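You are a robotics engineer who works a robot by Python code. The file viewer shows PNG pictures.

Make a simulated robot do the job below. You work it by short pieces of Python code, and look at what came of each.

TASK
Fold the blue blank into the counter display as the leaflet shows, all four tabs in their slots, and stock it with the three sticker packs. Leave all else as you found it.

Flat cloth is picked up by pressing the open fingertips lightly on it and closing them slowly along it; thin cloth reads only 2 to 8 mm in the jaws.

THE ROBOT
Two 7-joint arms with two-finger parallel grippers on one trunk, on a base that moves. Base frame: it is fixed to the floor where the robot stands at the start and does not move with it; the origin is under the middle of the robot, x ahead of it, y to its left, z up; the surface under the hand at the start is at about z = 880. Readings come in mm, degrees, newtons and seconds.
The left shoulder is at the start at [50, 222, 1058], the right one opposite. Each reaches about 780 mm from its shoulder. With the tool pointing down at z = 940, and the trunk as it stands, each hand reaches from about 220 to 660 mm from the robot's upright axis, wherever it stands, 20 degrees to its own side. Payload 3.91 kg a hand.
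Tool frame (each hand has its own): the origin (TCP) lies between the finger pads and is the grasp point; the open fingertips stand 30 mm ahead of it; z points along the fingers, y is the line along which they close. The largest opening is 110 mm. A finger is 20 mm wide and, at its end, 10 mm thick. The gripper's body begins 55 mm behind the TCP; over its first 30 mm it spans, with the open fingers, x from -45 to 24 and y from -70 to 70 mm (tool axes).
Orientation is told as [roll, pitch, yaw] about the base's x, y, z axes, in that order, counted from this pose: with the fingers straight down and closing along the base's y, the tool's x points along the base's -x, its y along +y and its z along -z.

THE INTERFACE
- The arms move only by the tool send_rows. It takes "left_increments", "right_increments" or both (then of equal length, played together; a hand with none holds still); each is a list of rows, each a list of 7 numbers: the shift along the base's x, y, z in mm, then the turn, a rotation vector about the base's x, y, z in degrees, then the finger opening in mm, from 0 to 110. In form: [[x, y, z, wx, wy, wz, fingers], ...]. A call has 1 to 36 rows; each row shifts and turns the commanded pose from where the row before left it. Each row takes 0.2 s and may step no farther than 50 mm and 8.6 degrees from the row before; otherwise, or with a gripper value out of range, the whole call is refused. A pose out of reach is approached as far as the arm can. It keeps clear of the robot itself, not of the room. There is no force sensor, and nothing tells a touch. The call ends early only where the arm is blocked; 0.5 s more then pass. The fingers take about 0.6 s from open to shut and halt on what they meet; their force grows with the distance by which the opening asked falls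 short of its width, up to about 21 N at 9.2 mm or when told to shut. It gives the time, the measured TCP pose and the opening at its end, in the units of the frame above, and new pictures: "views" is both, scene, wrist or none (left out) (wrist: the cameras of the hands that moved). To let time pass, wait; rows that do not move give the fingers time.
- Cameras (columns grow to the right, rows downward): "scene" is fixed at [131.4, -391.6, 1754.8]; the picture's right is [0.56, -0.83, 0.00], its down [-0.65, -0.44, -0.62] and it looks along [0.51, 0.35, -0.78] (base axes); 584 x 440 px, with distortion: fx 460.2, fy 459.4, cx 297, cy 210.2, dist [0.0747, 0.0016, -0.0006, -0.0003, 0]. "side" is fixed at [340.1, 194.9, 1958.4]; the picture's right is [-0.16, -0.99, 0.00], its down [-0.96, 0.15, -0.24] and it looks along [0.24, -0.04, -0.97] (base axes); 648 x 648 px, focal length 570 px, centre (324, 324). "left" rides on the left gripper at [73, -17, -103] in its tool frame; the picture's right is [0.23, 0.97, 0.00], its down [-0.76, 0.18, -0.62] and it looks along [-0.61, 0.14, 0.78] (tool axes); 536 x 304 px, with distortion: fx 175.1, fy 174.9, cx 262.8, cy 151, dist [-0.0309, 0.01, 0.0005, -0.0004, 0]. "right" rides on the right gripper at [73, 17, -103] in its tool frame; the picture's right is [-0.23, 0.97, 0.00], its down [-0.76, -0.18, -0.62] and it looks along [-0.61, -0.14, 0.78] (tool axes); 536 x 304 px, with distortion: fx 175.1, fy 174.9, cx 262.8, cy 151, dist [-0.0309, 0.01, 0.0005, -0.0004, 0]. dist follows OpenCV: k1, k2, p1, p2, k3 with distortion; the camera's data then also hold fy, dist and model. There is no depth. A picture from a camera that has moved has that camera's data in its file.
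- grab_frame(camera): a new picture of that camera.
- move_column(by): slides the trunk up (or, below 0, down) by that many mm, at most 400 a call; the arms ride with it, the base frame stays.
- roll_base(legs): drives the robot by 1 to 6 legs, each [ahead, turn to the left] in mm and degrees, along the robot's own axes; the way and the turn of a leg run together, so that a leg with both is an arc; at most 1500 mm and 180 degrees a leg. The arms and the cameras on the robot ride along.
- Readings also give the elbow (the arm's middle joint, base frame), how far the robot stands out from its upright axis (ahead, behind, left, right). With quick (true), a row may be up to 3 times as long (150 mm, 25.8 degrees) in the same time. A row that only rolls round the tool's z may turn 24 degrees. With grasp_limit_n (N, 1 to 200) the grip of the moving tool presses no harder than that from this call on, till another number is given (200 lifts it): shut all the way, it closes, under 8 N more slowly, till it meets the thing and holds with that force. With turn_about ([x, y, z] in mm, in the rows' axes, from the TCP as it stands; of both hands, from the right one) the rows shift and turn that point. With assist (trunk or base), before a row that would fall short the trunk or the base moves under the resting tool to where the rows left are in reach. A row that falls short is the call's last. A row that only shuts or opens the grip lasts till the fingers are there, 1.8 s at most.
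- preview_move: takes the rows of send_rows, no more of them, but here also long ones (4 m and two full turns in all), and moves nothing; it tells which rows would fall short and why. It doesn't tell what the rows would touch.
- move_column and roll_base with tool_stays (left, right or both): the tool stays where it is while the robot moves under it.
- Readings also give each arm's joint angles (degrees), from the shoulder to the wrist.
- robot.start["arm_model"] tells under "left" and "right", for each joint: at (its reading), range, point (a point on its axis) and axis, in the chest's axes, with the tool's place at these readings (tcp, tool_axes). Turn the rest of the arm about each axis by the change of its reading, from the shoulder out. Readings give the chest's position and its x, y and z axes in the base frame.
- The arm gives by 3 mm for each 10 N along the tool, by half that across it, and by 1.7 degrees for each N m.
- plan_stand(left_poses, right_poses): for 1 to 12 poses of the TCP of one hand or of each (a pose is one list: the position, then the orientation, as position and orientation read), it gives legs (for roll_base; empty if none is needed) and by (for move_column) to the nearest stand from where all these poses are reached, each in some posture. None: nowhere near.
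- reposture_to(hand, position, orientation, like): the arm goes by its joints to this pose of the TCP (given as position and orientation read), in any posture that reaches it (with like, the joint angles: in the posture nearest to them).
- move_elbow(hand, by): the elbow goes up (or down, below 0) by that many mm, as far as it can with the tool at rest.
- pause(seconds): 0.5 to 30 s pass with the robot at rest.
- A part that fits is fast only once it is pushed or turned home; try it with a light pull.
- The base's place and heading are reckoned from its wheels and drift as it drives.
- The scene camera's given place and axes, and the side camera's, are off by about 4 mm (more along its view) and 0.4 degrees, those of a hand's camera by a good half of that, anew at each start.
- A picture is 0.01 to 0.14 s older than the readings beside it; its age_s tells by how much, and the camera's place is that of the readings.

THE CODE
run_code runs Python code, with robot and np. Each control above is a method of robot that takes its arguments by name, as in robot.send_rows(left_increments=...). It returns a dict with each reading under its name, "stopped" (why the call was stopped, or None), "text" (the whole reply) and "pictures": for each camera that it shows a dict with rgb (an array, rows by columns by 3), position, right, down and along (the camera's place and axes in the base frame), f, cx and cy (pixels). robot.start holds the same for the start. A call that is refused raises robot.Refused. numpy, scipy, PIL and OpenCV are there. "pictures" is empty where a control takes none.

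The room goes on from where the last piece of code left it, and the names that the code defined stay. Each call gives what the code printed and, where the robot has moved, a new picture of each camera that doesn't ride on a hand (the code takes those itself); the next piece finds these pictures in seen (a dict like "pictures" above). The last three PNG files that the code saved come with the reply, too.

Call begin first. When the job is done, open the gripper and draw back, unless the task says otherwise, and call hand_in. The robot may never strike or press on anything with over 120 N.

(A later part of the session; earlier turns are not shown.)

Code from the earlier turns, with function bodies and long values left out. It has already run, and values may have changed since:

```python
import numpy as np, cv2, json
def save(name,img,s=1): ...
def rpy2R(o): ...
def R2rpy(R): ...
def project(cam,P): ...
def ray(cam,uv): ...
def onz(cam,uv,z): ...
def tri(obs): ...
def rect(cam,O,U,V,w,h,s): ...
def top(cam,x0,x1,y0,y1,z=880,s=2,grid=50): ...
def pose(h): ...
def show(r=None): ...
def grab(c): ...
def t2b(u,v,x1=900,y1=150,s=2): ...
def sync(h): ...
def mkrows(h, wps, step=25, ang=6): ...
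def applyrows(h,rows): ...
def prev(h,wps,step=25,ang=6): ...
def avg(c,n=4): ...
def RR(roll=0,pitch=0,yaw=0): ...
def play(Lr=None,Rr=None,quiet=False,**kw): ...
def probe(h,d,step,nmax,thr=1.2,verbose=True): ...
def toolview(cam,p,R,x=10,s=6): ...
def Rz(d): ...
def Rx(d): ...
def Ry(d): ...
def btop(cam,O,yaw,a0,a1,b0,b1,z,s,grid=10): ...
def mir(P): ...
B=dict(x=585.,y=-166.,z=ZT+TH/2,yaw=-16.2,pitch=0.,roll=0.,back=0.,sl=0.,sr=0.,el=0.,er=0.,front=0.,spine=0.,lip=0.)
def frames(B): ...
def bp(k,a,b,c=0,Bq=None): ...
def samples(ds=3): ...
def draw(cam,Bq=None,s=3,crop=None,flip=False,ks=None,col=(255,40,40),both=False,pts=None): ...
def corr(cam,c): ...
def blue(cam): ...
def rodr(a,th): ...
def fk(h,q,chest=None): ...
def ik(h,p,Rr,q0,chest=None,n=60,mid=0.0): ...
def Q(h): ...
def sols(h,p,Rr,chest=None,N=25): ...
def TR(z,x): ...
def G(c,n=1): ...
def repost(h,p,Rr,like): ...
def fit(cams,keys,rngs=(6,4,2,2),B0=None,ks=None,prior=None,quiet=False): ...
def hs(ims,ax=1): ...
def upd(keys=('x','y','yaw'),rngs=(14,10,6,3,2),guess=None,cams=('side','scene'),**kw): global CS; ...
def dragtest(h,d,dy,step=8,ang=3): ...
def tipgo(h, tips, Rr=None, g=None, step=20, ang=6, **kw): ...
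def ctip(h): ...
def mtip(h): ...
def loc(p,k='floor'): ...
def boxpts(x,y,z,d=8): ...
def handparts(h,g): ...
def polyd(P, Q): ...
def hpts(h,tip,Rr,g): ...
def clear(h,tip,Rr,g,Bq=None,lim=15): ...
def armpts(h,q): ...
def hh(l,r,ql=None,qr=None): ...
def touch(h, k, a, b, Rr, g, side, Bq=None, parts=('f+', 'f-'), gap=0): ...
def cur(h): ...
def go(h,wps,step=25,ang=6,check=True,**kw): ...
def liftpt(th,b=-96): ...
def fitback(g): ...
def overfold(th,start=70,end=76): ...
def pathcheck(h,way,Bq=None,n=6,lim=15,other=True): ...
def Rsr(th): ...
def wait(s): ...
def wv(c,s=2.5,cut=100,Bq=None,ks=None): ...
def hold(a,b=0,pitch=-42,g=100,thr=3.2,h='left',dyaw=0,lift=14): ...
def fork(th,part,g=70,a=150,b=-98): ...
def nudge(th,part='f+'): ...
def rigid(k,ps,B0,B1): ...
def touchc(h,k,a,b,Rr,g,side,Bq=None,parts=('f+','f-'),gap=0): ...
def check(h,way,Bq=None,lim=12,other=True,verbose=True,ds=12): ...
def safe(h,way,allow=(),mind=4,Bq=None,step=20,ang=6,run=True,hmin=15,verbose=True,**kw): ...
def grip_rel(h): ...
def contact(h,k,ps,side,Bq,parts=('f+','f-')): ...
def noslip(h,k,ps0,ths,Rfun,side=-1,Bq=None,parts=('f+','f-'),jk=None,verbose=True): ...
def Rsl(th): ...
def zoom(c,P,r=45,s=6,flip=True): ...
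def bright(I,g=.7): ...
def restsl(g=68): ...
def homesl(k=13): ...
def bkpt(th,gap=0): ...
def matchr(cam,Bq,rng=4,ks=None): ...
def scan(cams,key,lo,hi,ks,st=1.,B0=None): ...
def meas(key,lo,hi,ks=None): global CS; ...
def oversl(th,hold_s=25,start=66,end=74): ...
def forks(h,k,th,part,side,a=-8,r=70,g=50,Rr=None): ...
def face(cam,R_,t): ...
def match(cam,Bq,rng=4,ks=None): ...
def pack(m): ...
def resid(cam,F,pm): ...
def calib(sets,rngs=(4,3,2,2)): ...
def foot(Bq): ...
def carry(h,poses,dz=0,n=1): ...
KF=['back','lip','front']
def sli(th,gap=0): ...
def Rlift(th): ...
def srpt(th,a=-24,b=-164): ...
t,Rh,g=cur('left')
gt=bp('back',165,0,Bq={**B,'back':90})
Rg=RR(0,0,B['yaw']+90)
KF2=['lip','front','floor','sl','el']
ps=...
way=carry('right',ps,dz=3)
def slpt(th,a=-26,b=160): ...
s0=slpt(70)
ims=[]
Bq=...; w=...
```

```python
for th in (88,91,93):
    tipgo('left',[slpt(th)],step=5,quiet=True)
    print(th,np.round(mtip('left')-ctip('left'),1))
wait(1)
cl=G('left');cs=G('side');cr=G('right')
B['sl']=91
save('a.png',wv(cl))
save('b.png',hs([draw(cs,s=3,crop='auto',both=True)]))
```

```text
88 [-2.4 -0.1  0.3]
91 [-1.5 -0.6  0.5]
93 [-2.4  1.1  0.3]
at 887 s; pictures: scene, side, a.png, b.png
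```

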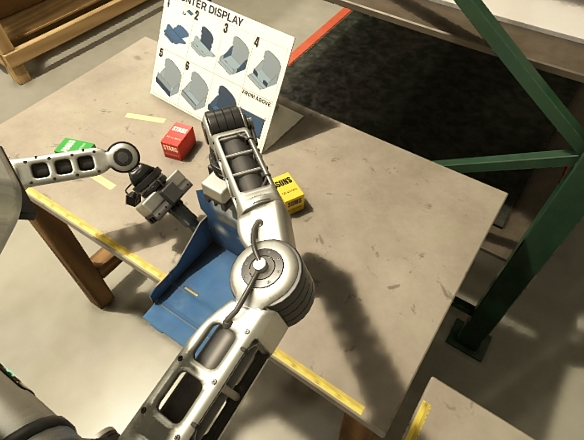

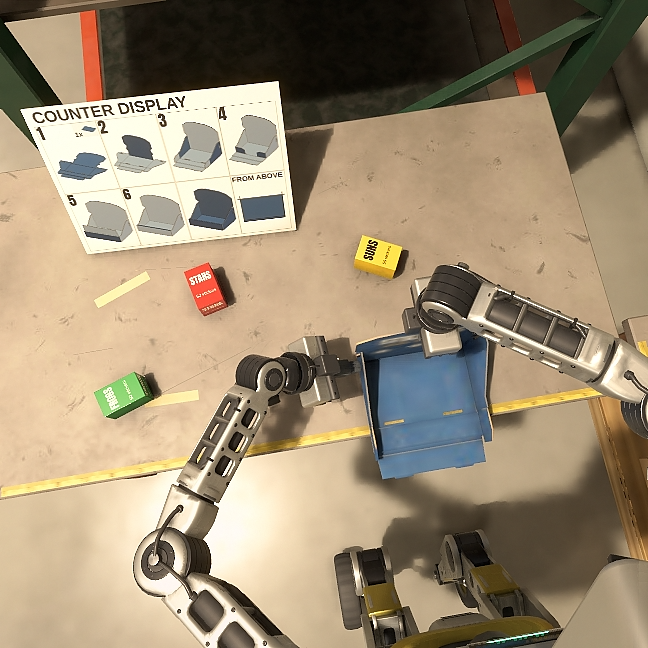

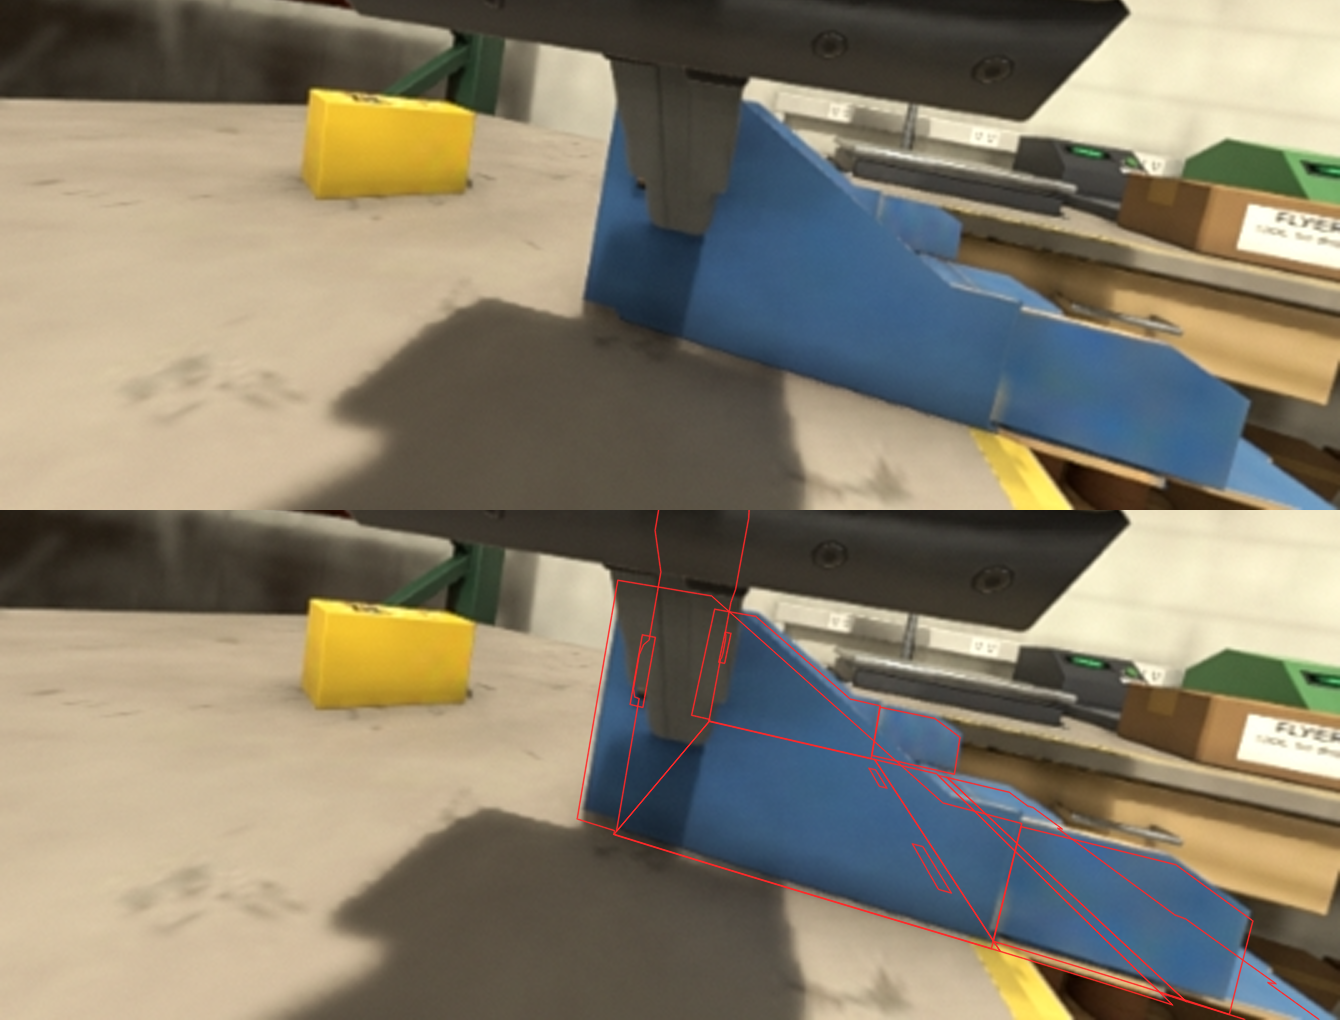

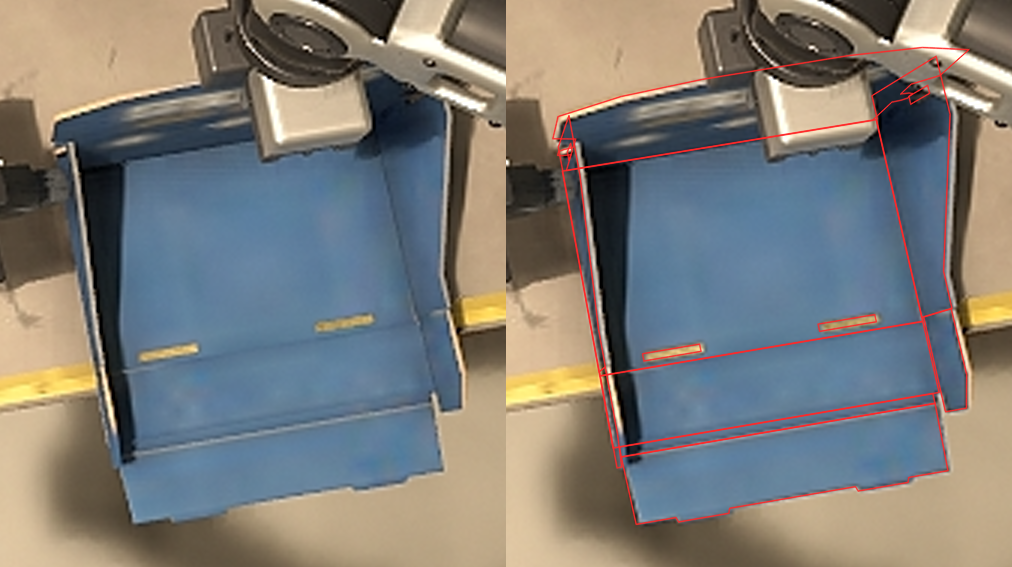

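```python
wait(8)
t,Rr,g=cur('left')
safe('left',[(t+[0,12,3],Rr,0),(t+[0,35,15],Rr,0)],allow=('sl',),step=8,quiet=True)
wait(2)
cl=G('left');cs=G('side')
print(meas('sl',80,98))
save('a.png',hs([zoom(cl,bp('sl',0,165,0),r=40,s=8),zoom(cs,bp('sl',0,165,0),r=40,s=8,flip=False)]))
save('b.png',wv(cl))
```

```text
left 0 [508. 119. 935.] {'f+:back': 5.1, 'f+:sl': 5.0, 'f-:sl': 4.2} ik 0.0 mg 52 hh 139 [58, 46, -67, 82, 111, -60, -65]
  left 1 [508. 142. 947.] {} ik 0.0 mg 51 hh 151 [57, 48, -63, 82, 111, -64, -66]
sl 89.2 n 70
89.15027536104301
at 899 s; pictures: scene, side, a.png, b.png
```

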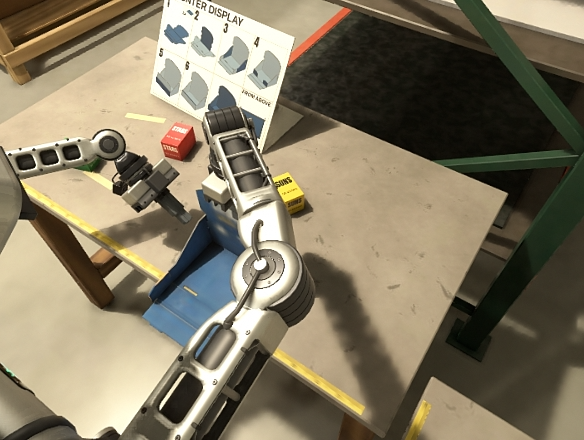

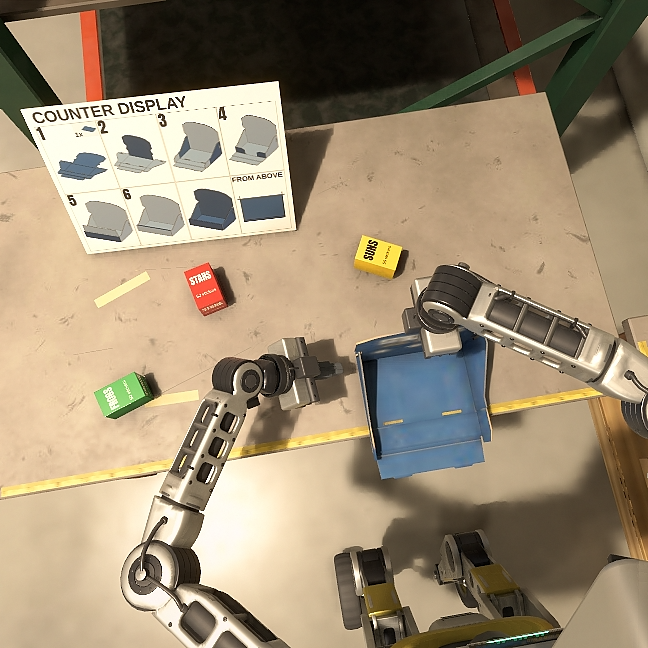

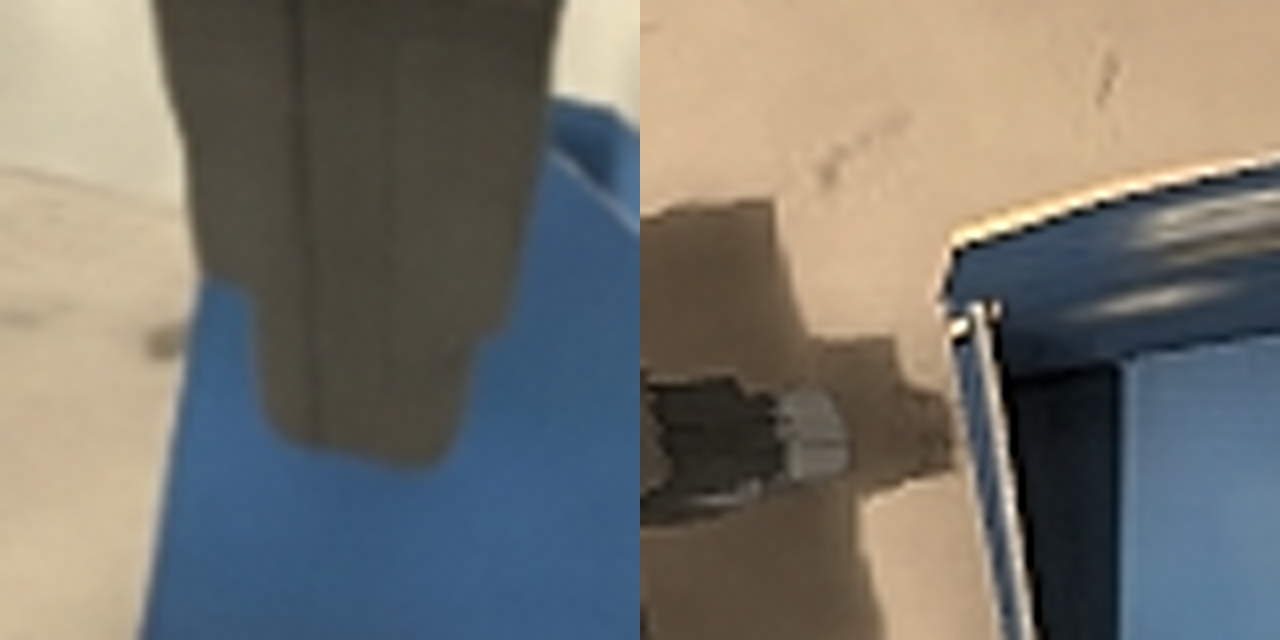

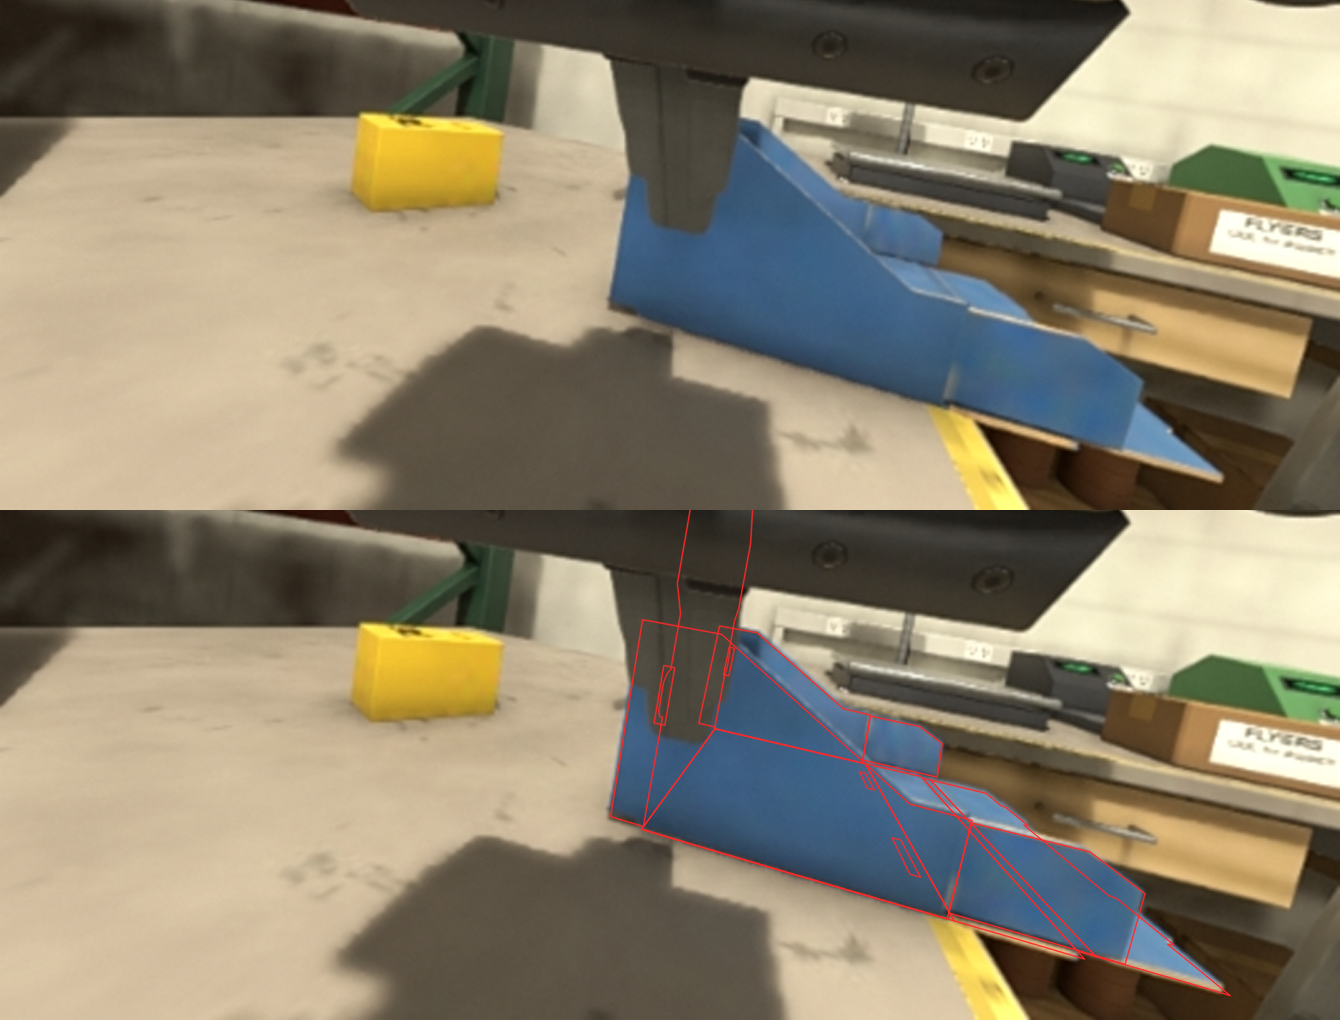

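```python
t,Rr,g=cur('right')
tipgo('right',[(t+[0,0,1],Rr,12),(t+[0,0,1],Rr,30)],quiet=True);wait(.5)
Rp=RR(0,-48,B['yaw']+85)
safe('right',[(t+[0,0,60],Rr,30),(t+[-5,-120,65],Rr,20),(np.array([500,-200,1010.]),Rp,0),(np.array([498,-165,960.]),Rp,0)],allow=('back',),quiet=True)
upd(('x','y','yaw'),rngs=(4,3,2))
print(meas('back',80,98),meas('sl',80,98),meas('sr',70,90))
print(B)
cr=G('right')
save('b.png',wv(cr))
save('a.png',hs([draw(CS['side'],s=3,crop='auto',both=True),draw(CS['scene'],s=3,crop='auto',both=True)],0))
```

```text
right 0 [ 523.   -0. 1108.] {} ik 0.0 mg 21 hh 166 [107, 3, -97, 57, 108, -94, -37]
  right 1 [ 518. -120. 1113.] {} ik 0.0 mg 21 hh 190 [111, 23, -101, 73, 109, -93, -41]
  right 2 [ 500. -200. 1010.] {} ik 0.0 mg 26 hh 293 [69, 58, -71, 84, 123, -69, -69]
  right 3 [ 498. -165.  960.] {} ik 0.0 mg 43 hh 292 [58, 52, -63, 85, 114, -65, -67]
{'x': 525.4, 'y': -1.7, 'yaw': -0.3} [(304, 0.34), (345, 0.22)]
back 97.1 n 36
sl 88.6 n 71
sr 79.2 n 82
97.10484602602027 88.57809130375466 79.21158195896194
{'x': 525.3718935389704, 'y': -1.71568633894231, 'z': 881.55, 'yaw': -0.27996323386370414, 'pitch': 0, 'roll': 0, 'back': 97.10484602602027, 'sl': 88.57809130375466, 'sr': 79.21158195896194, 'el': 0.0, 'er': 0.0, 'front': 0, 'spine': 0.0, 'lip': 0.0}
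at 905 s; pictures: scene, side, b.png, a.png
```

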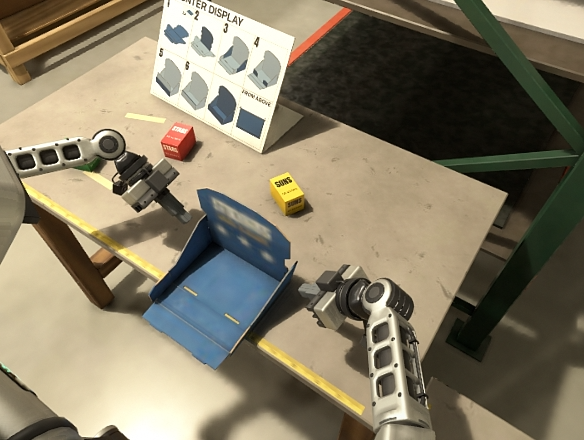

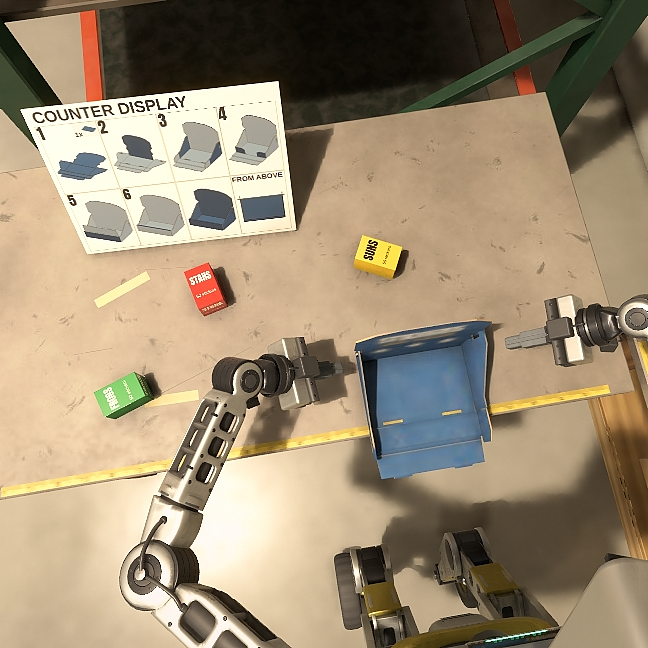

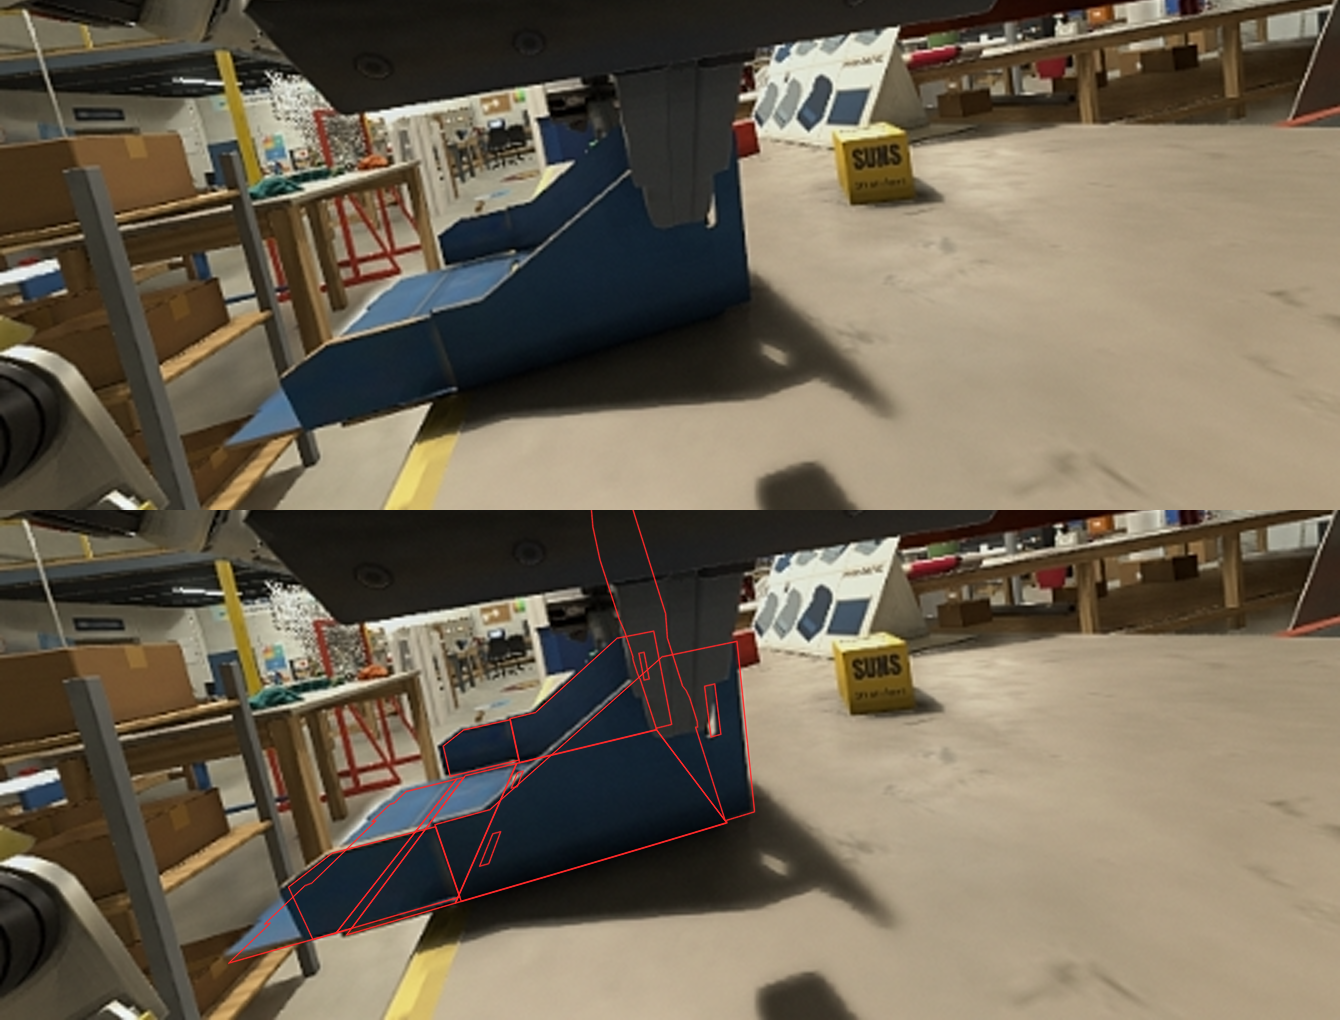

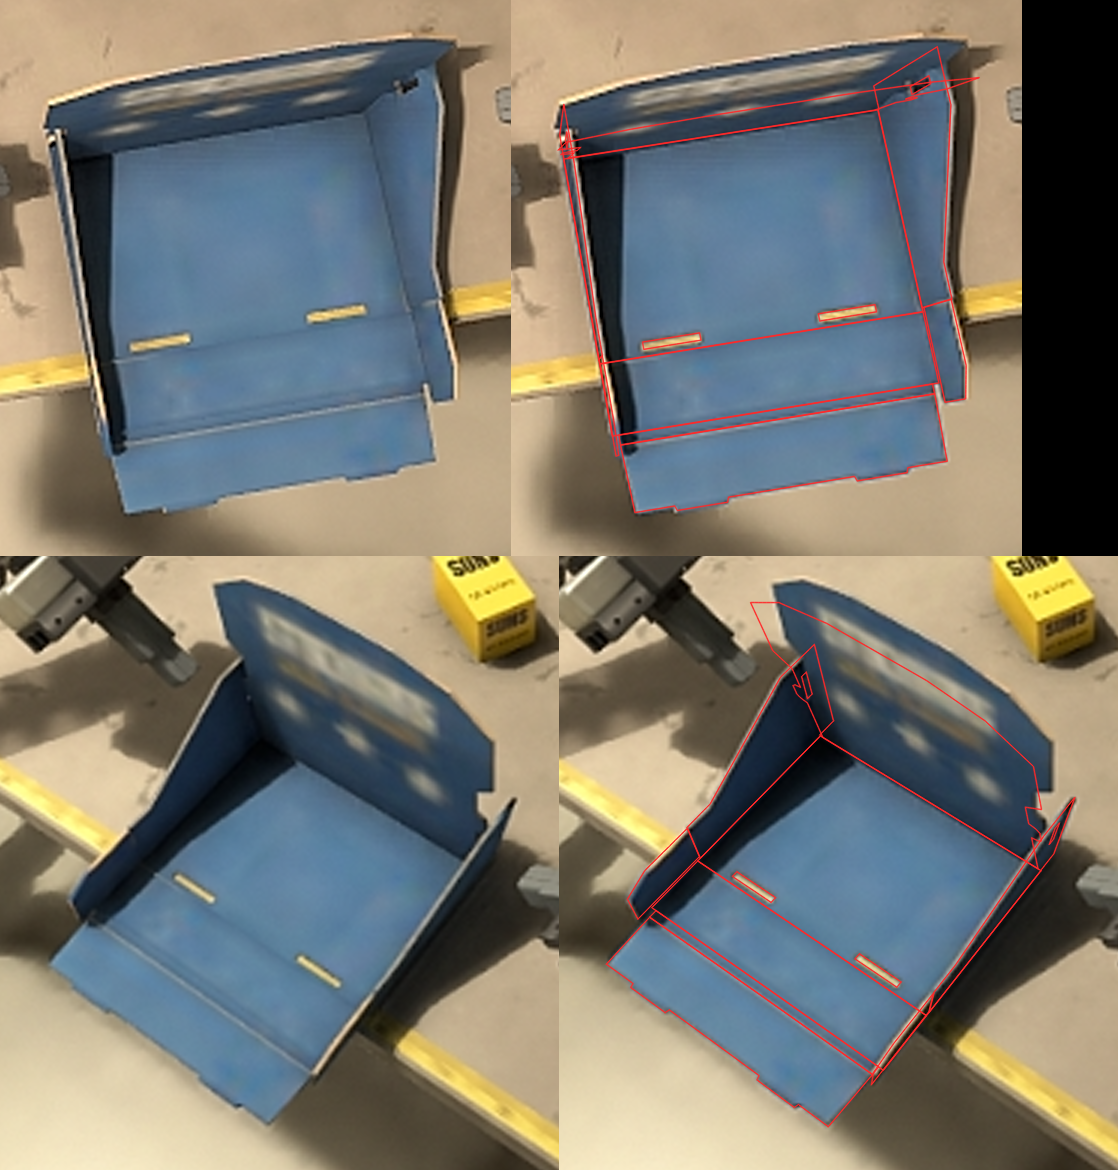

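```python
B['back']=90
upd(('x','y','yaw','back'),rngs=(5,3,2))
print(B)
Rl=RR(0,0,B['yaw']-90)
top_=bp('back',167,15,0)
print(top_)
safe('left',[(np.array([500,190,1020.]),RR(0,-30,-87),20),(np.array([515,150,1115.]),Rl,30),(top_+[0,0,62],Rl,30),(top_,Rl,30)],allow=('back',),quiet=True)
cl=G('left');save('b.png',wv(cl))
```

```text
{'x': 525.3, 'y': -1.9, 'yaw': -0.3, 'back': 89.9} [(302, 0.28), (370, 0.32)]
{'x': 525.2515293669137, 'y': -1.8863834605467051, 'z': 881.55, 'yaw': -0.2854434636823929, 'pitch': 0, 'roll': 0, 'back': 89.93099352934895, 'sl': 88.57809130375466, 'sr': 79.21158195896194, 'el': 0.0, 'er': 0.0, 'front': 0, 'spine': 0.0, 'lip': 0.0}
[ 525.52738859   13.11242837 1048.54987888]
  left 0 [ 500.  190. 1020.] {} ik 0.0 mg 34 hh 298 [76, 51, -69, 88, 104, -81, -53]
  left 1 [ 515.  150. 1115.] {} ik 0.0 mg 19 hh 331 [109, 28, -97, 76, 106, -96, -43]
  left 2 [ 526.   13. 1111.] {} ik 0.0 mg 20 hh 210 [109, 5, -99, 57, 110, -94, -38]
  left 3 [ 526.   13. 1049.] {} ik 0.0 mg 22 hh 180 [102, 6, -99, 62, 104, -89, -36]
at 910 s; pictures: scene, side, b.png
```

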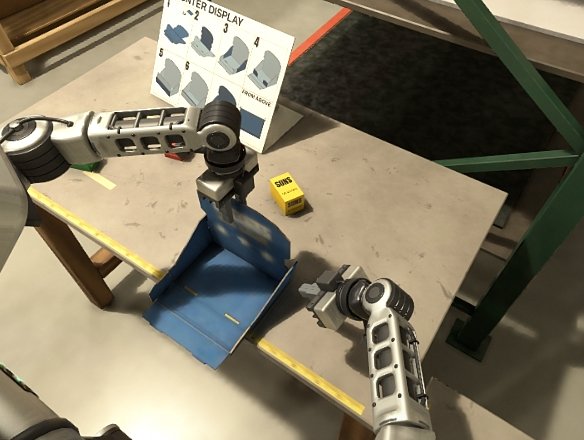

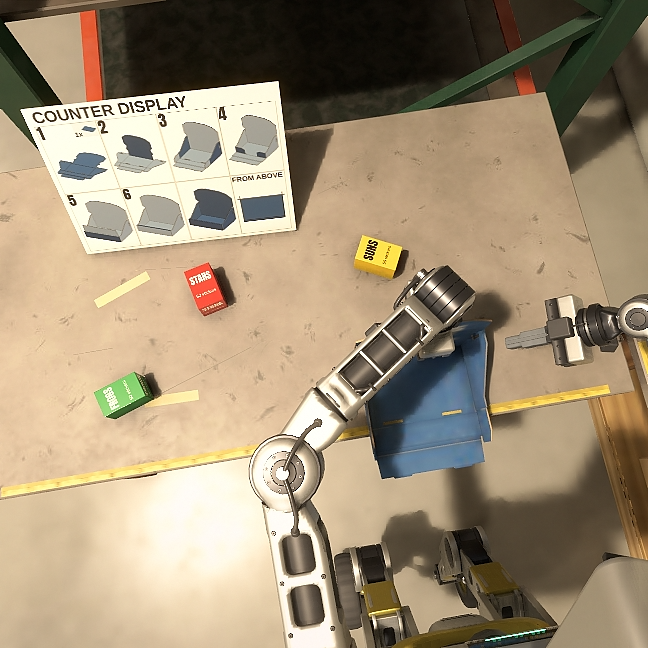

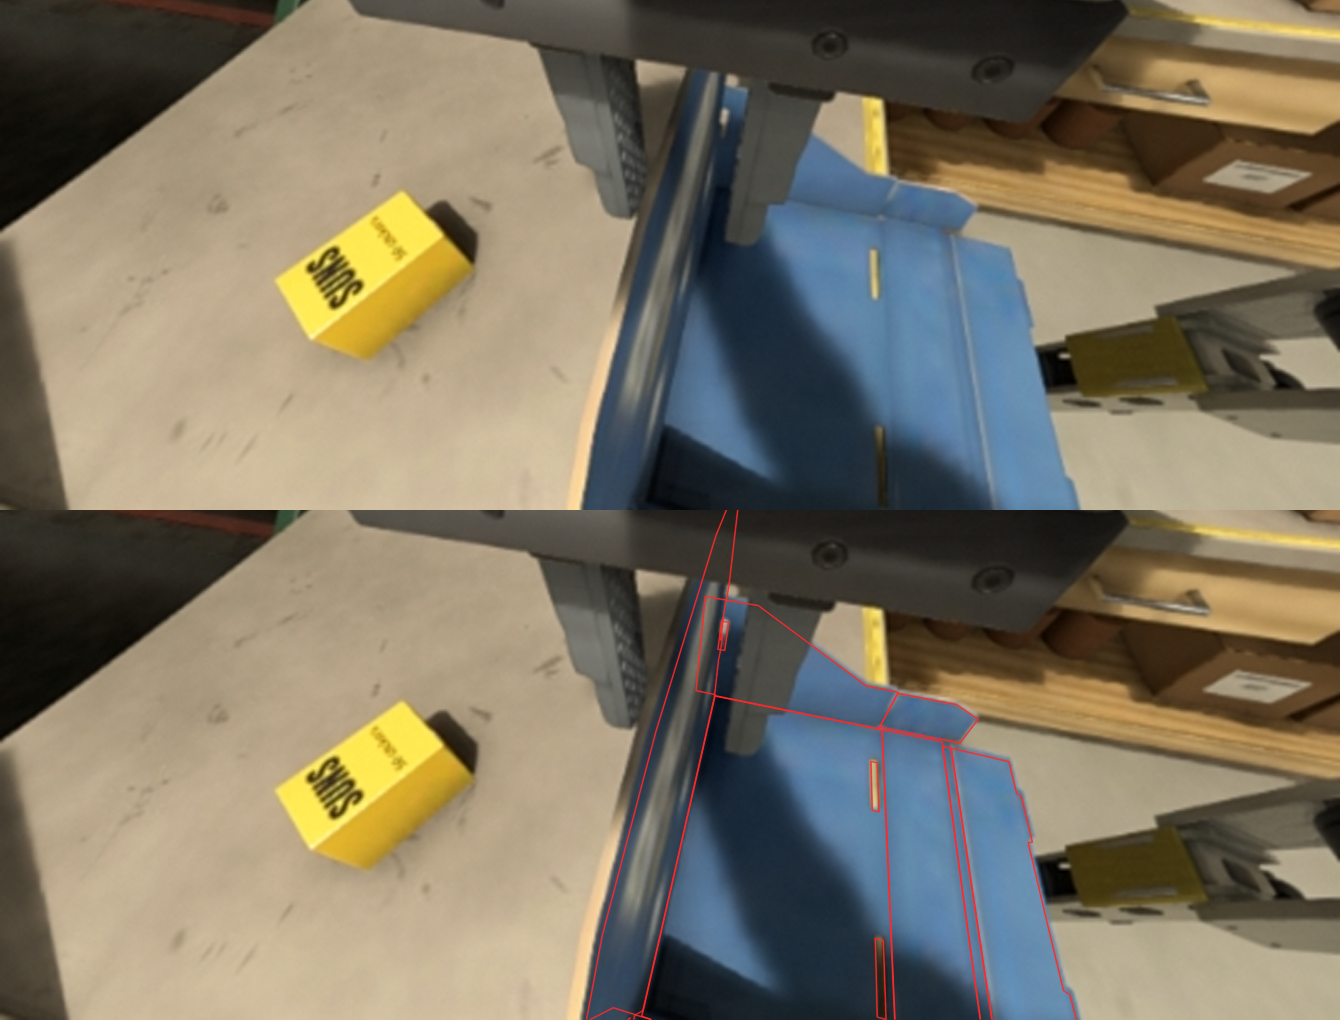

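```python
print(mtip('left'),ctip('left'))
t,Rr,g=cur('left')
e=t-mtip('left');t2=t+[e[0],0,0]
tipgo('left',[(t2,Rr,14),(t2,Rr,7),(t2,Rr,0)],quiet=True);wait(.8)
tipgo('left',[(t2-[0,0,1],Rr,0)],quiet=True)
def srpt(th,a=-26,b=-160):
    Rr=RR(0,-48,B['yaw']+85);Bq={**B,'sr':th};return (touchc('right','sr',a,b,Rr,0,-1,Bq),Rr,0)
p=srpt(76)
safe('right',[(p[0]+[0,-10,2],p[1],0),p],allow=('sr',),step=10,quiet=True)
for th in (80,83,85):
    tipgo('right',[srpt(th)],step=5,quiet=True);print(th,np.round(mtip('right')-ctip('right'),1))
B['sr']=85
cl=G('left');cr=G('right');save('a.png',hs([zoom(cl,bp('sr',0,-165,0),r=30,s=10),zoom(cr,bp('sr',0,-165,0),r=30,s=10)]));save('b.png',wv(cr))
```

```text
[ 523.24754884   12.35226831 1049.10009139] [ 525.52738859   13.11242837 1048.54987888]
  right 0 [ 508. -136.  932.] {} ik 0.0 mg 38 hh 172 [65, 49, -77, 82, 120, -57, -69]
  right 1 [ 508. -126.  930.] {'f+:sr': 3.4, 'f-:sr': 4.3} ik 0.0 mg 46 hh 165 [62, 47, -72, 82, 116, -58, -67]
80 [1.6 1.9 0. ]
83 [ 1.2  0.2 -1.3]
85 [ 2.2  0.6 -0. ]
at 916 s; pictures: scene, side, a.png, b.png
```

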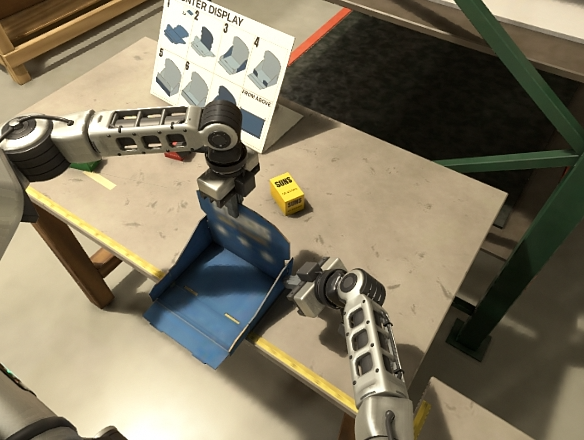

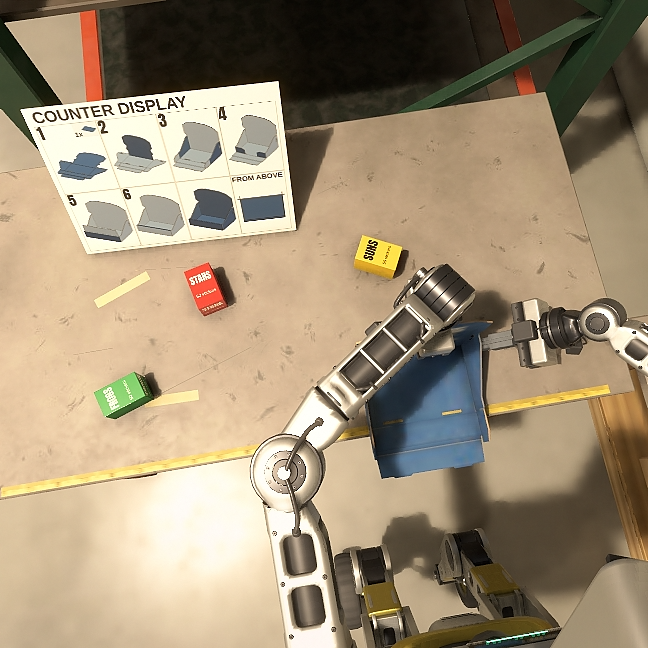

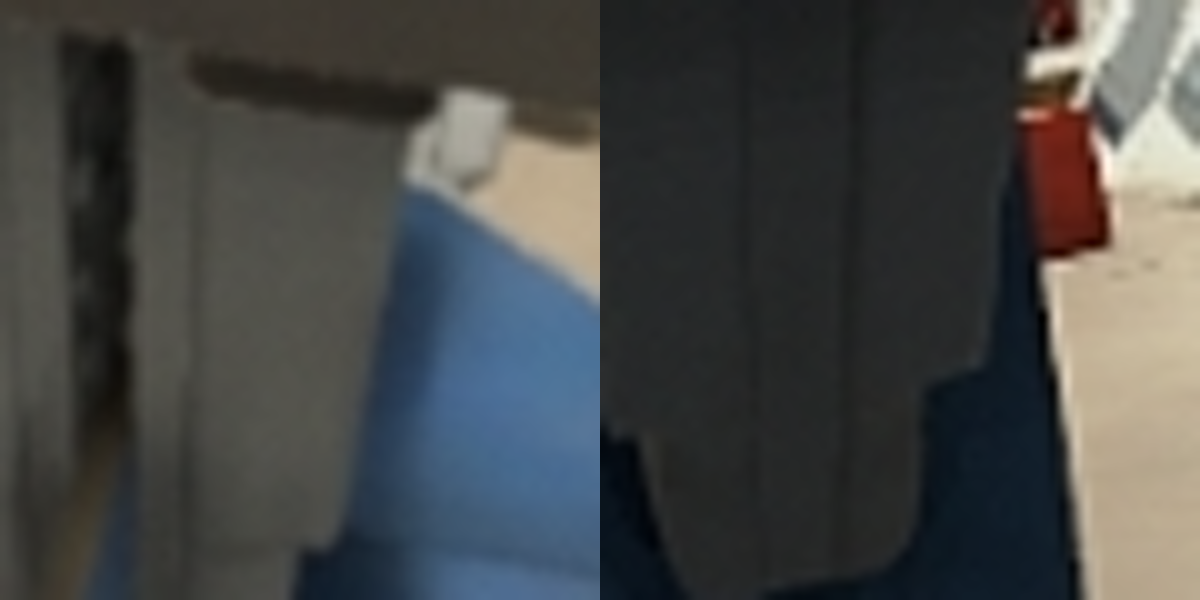

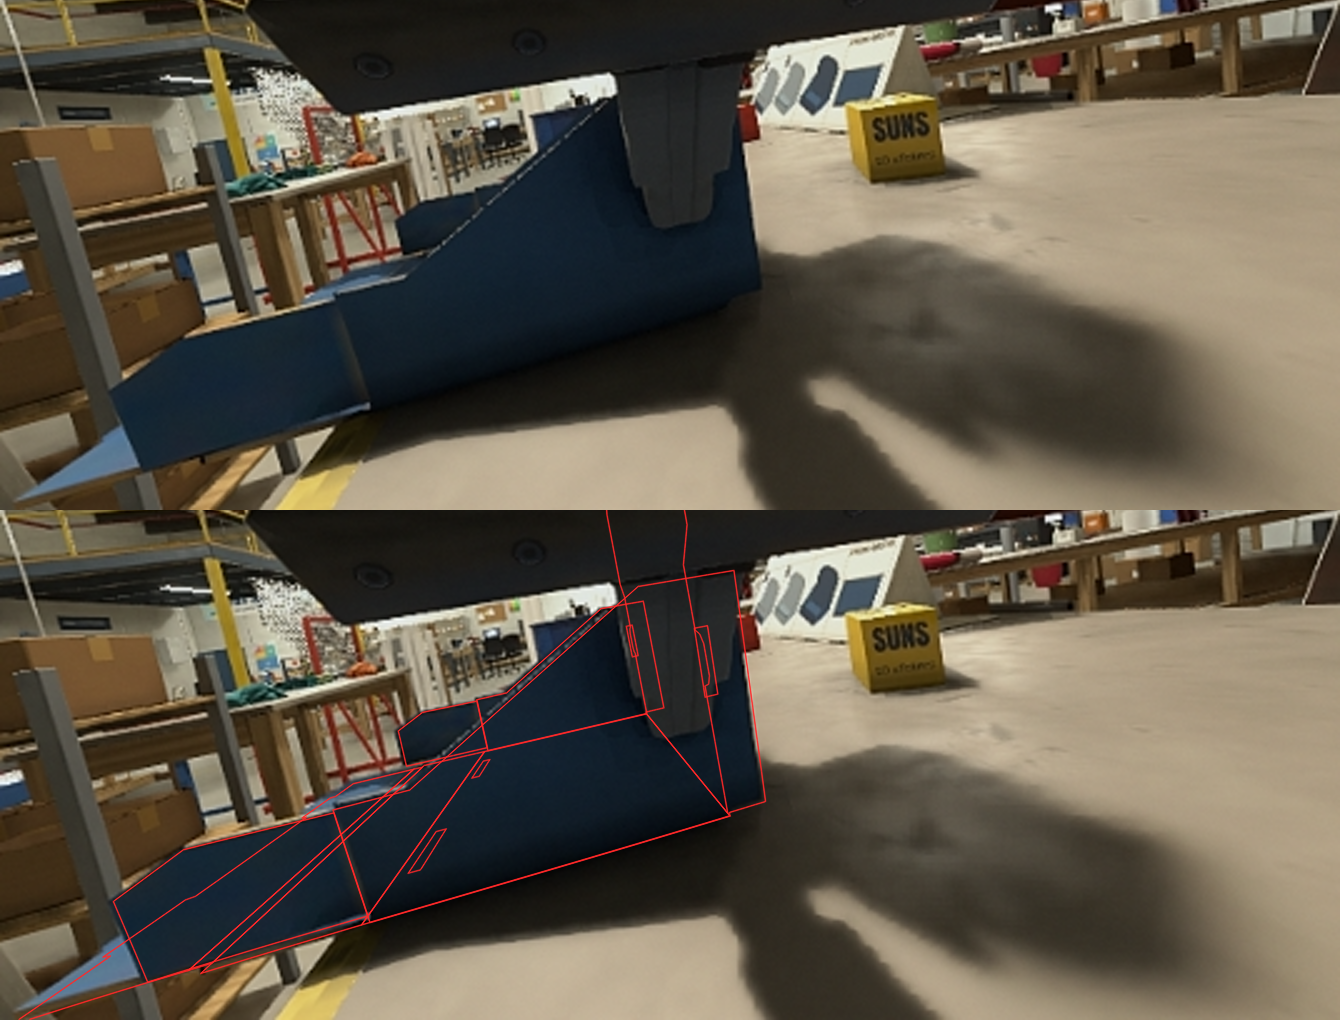

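```python
for th in (88,91,93):
    tipgo('right',[srpt(th)],step=5,quiet=True);print(th,np.round(mtip('right')-ctip('right'),1))
wait(8)
t,Rr,g=cur('right')
safe('right',[(t+[0,-12,3],Rr,0),(t+[-25,-40,0],Rr,40)],allow=('sr',),step=8,quiet=True)
wait(1)
print(meas('sr',80,98))
cr=G('right');save('a.png',hs([bright(zoom(cr,bp('sr',0,-165,0),r=40,s=8)),zoom(CS['scene'],bp('sr',0,-165,0),r=40,s=8,flip=False)]));save('b.png',wv(cr))
```

```text
88 [ 0.5  1.4 -2.2]
91 [ 2.7  0.4 -1. ]
93 [ 2.3 -0.4 -0.6]
  right 0 [ 508. -121.  935.] {'f+:sr': 0.0, 'f-:back': 5.1, 'f-:sr': 0.0} ik 0.0 mg 42 hh 154 [67, 48, -81, 83, 120, -54, -68]
  right 1 [ 483. -149.  932.] {} ik 0.0 mg 45 hh 166 [60, 53, -72, 88, 117, -57, -68]
sr 88.9 n 85
88.89414316107897
at 928 s; pictures: scene, side, a.png, b.png
```

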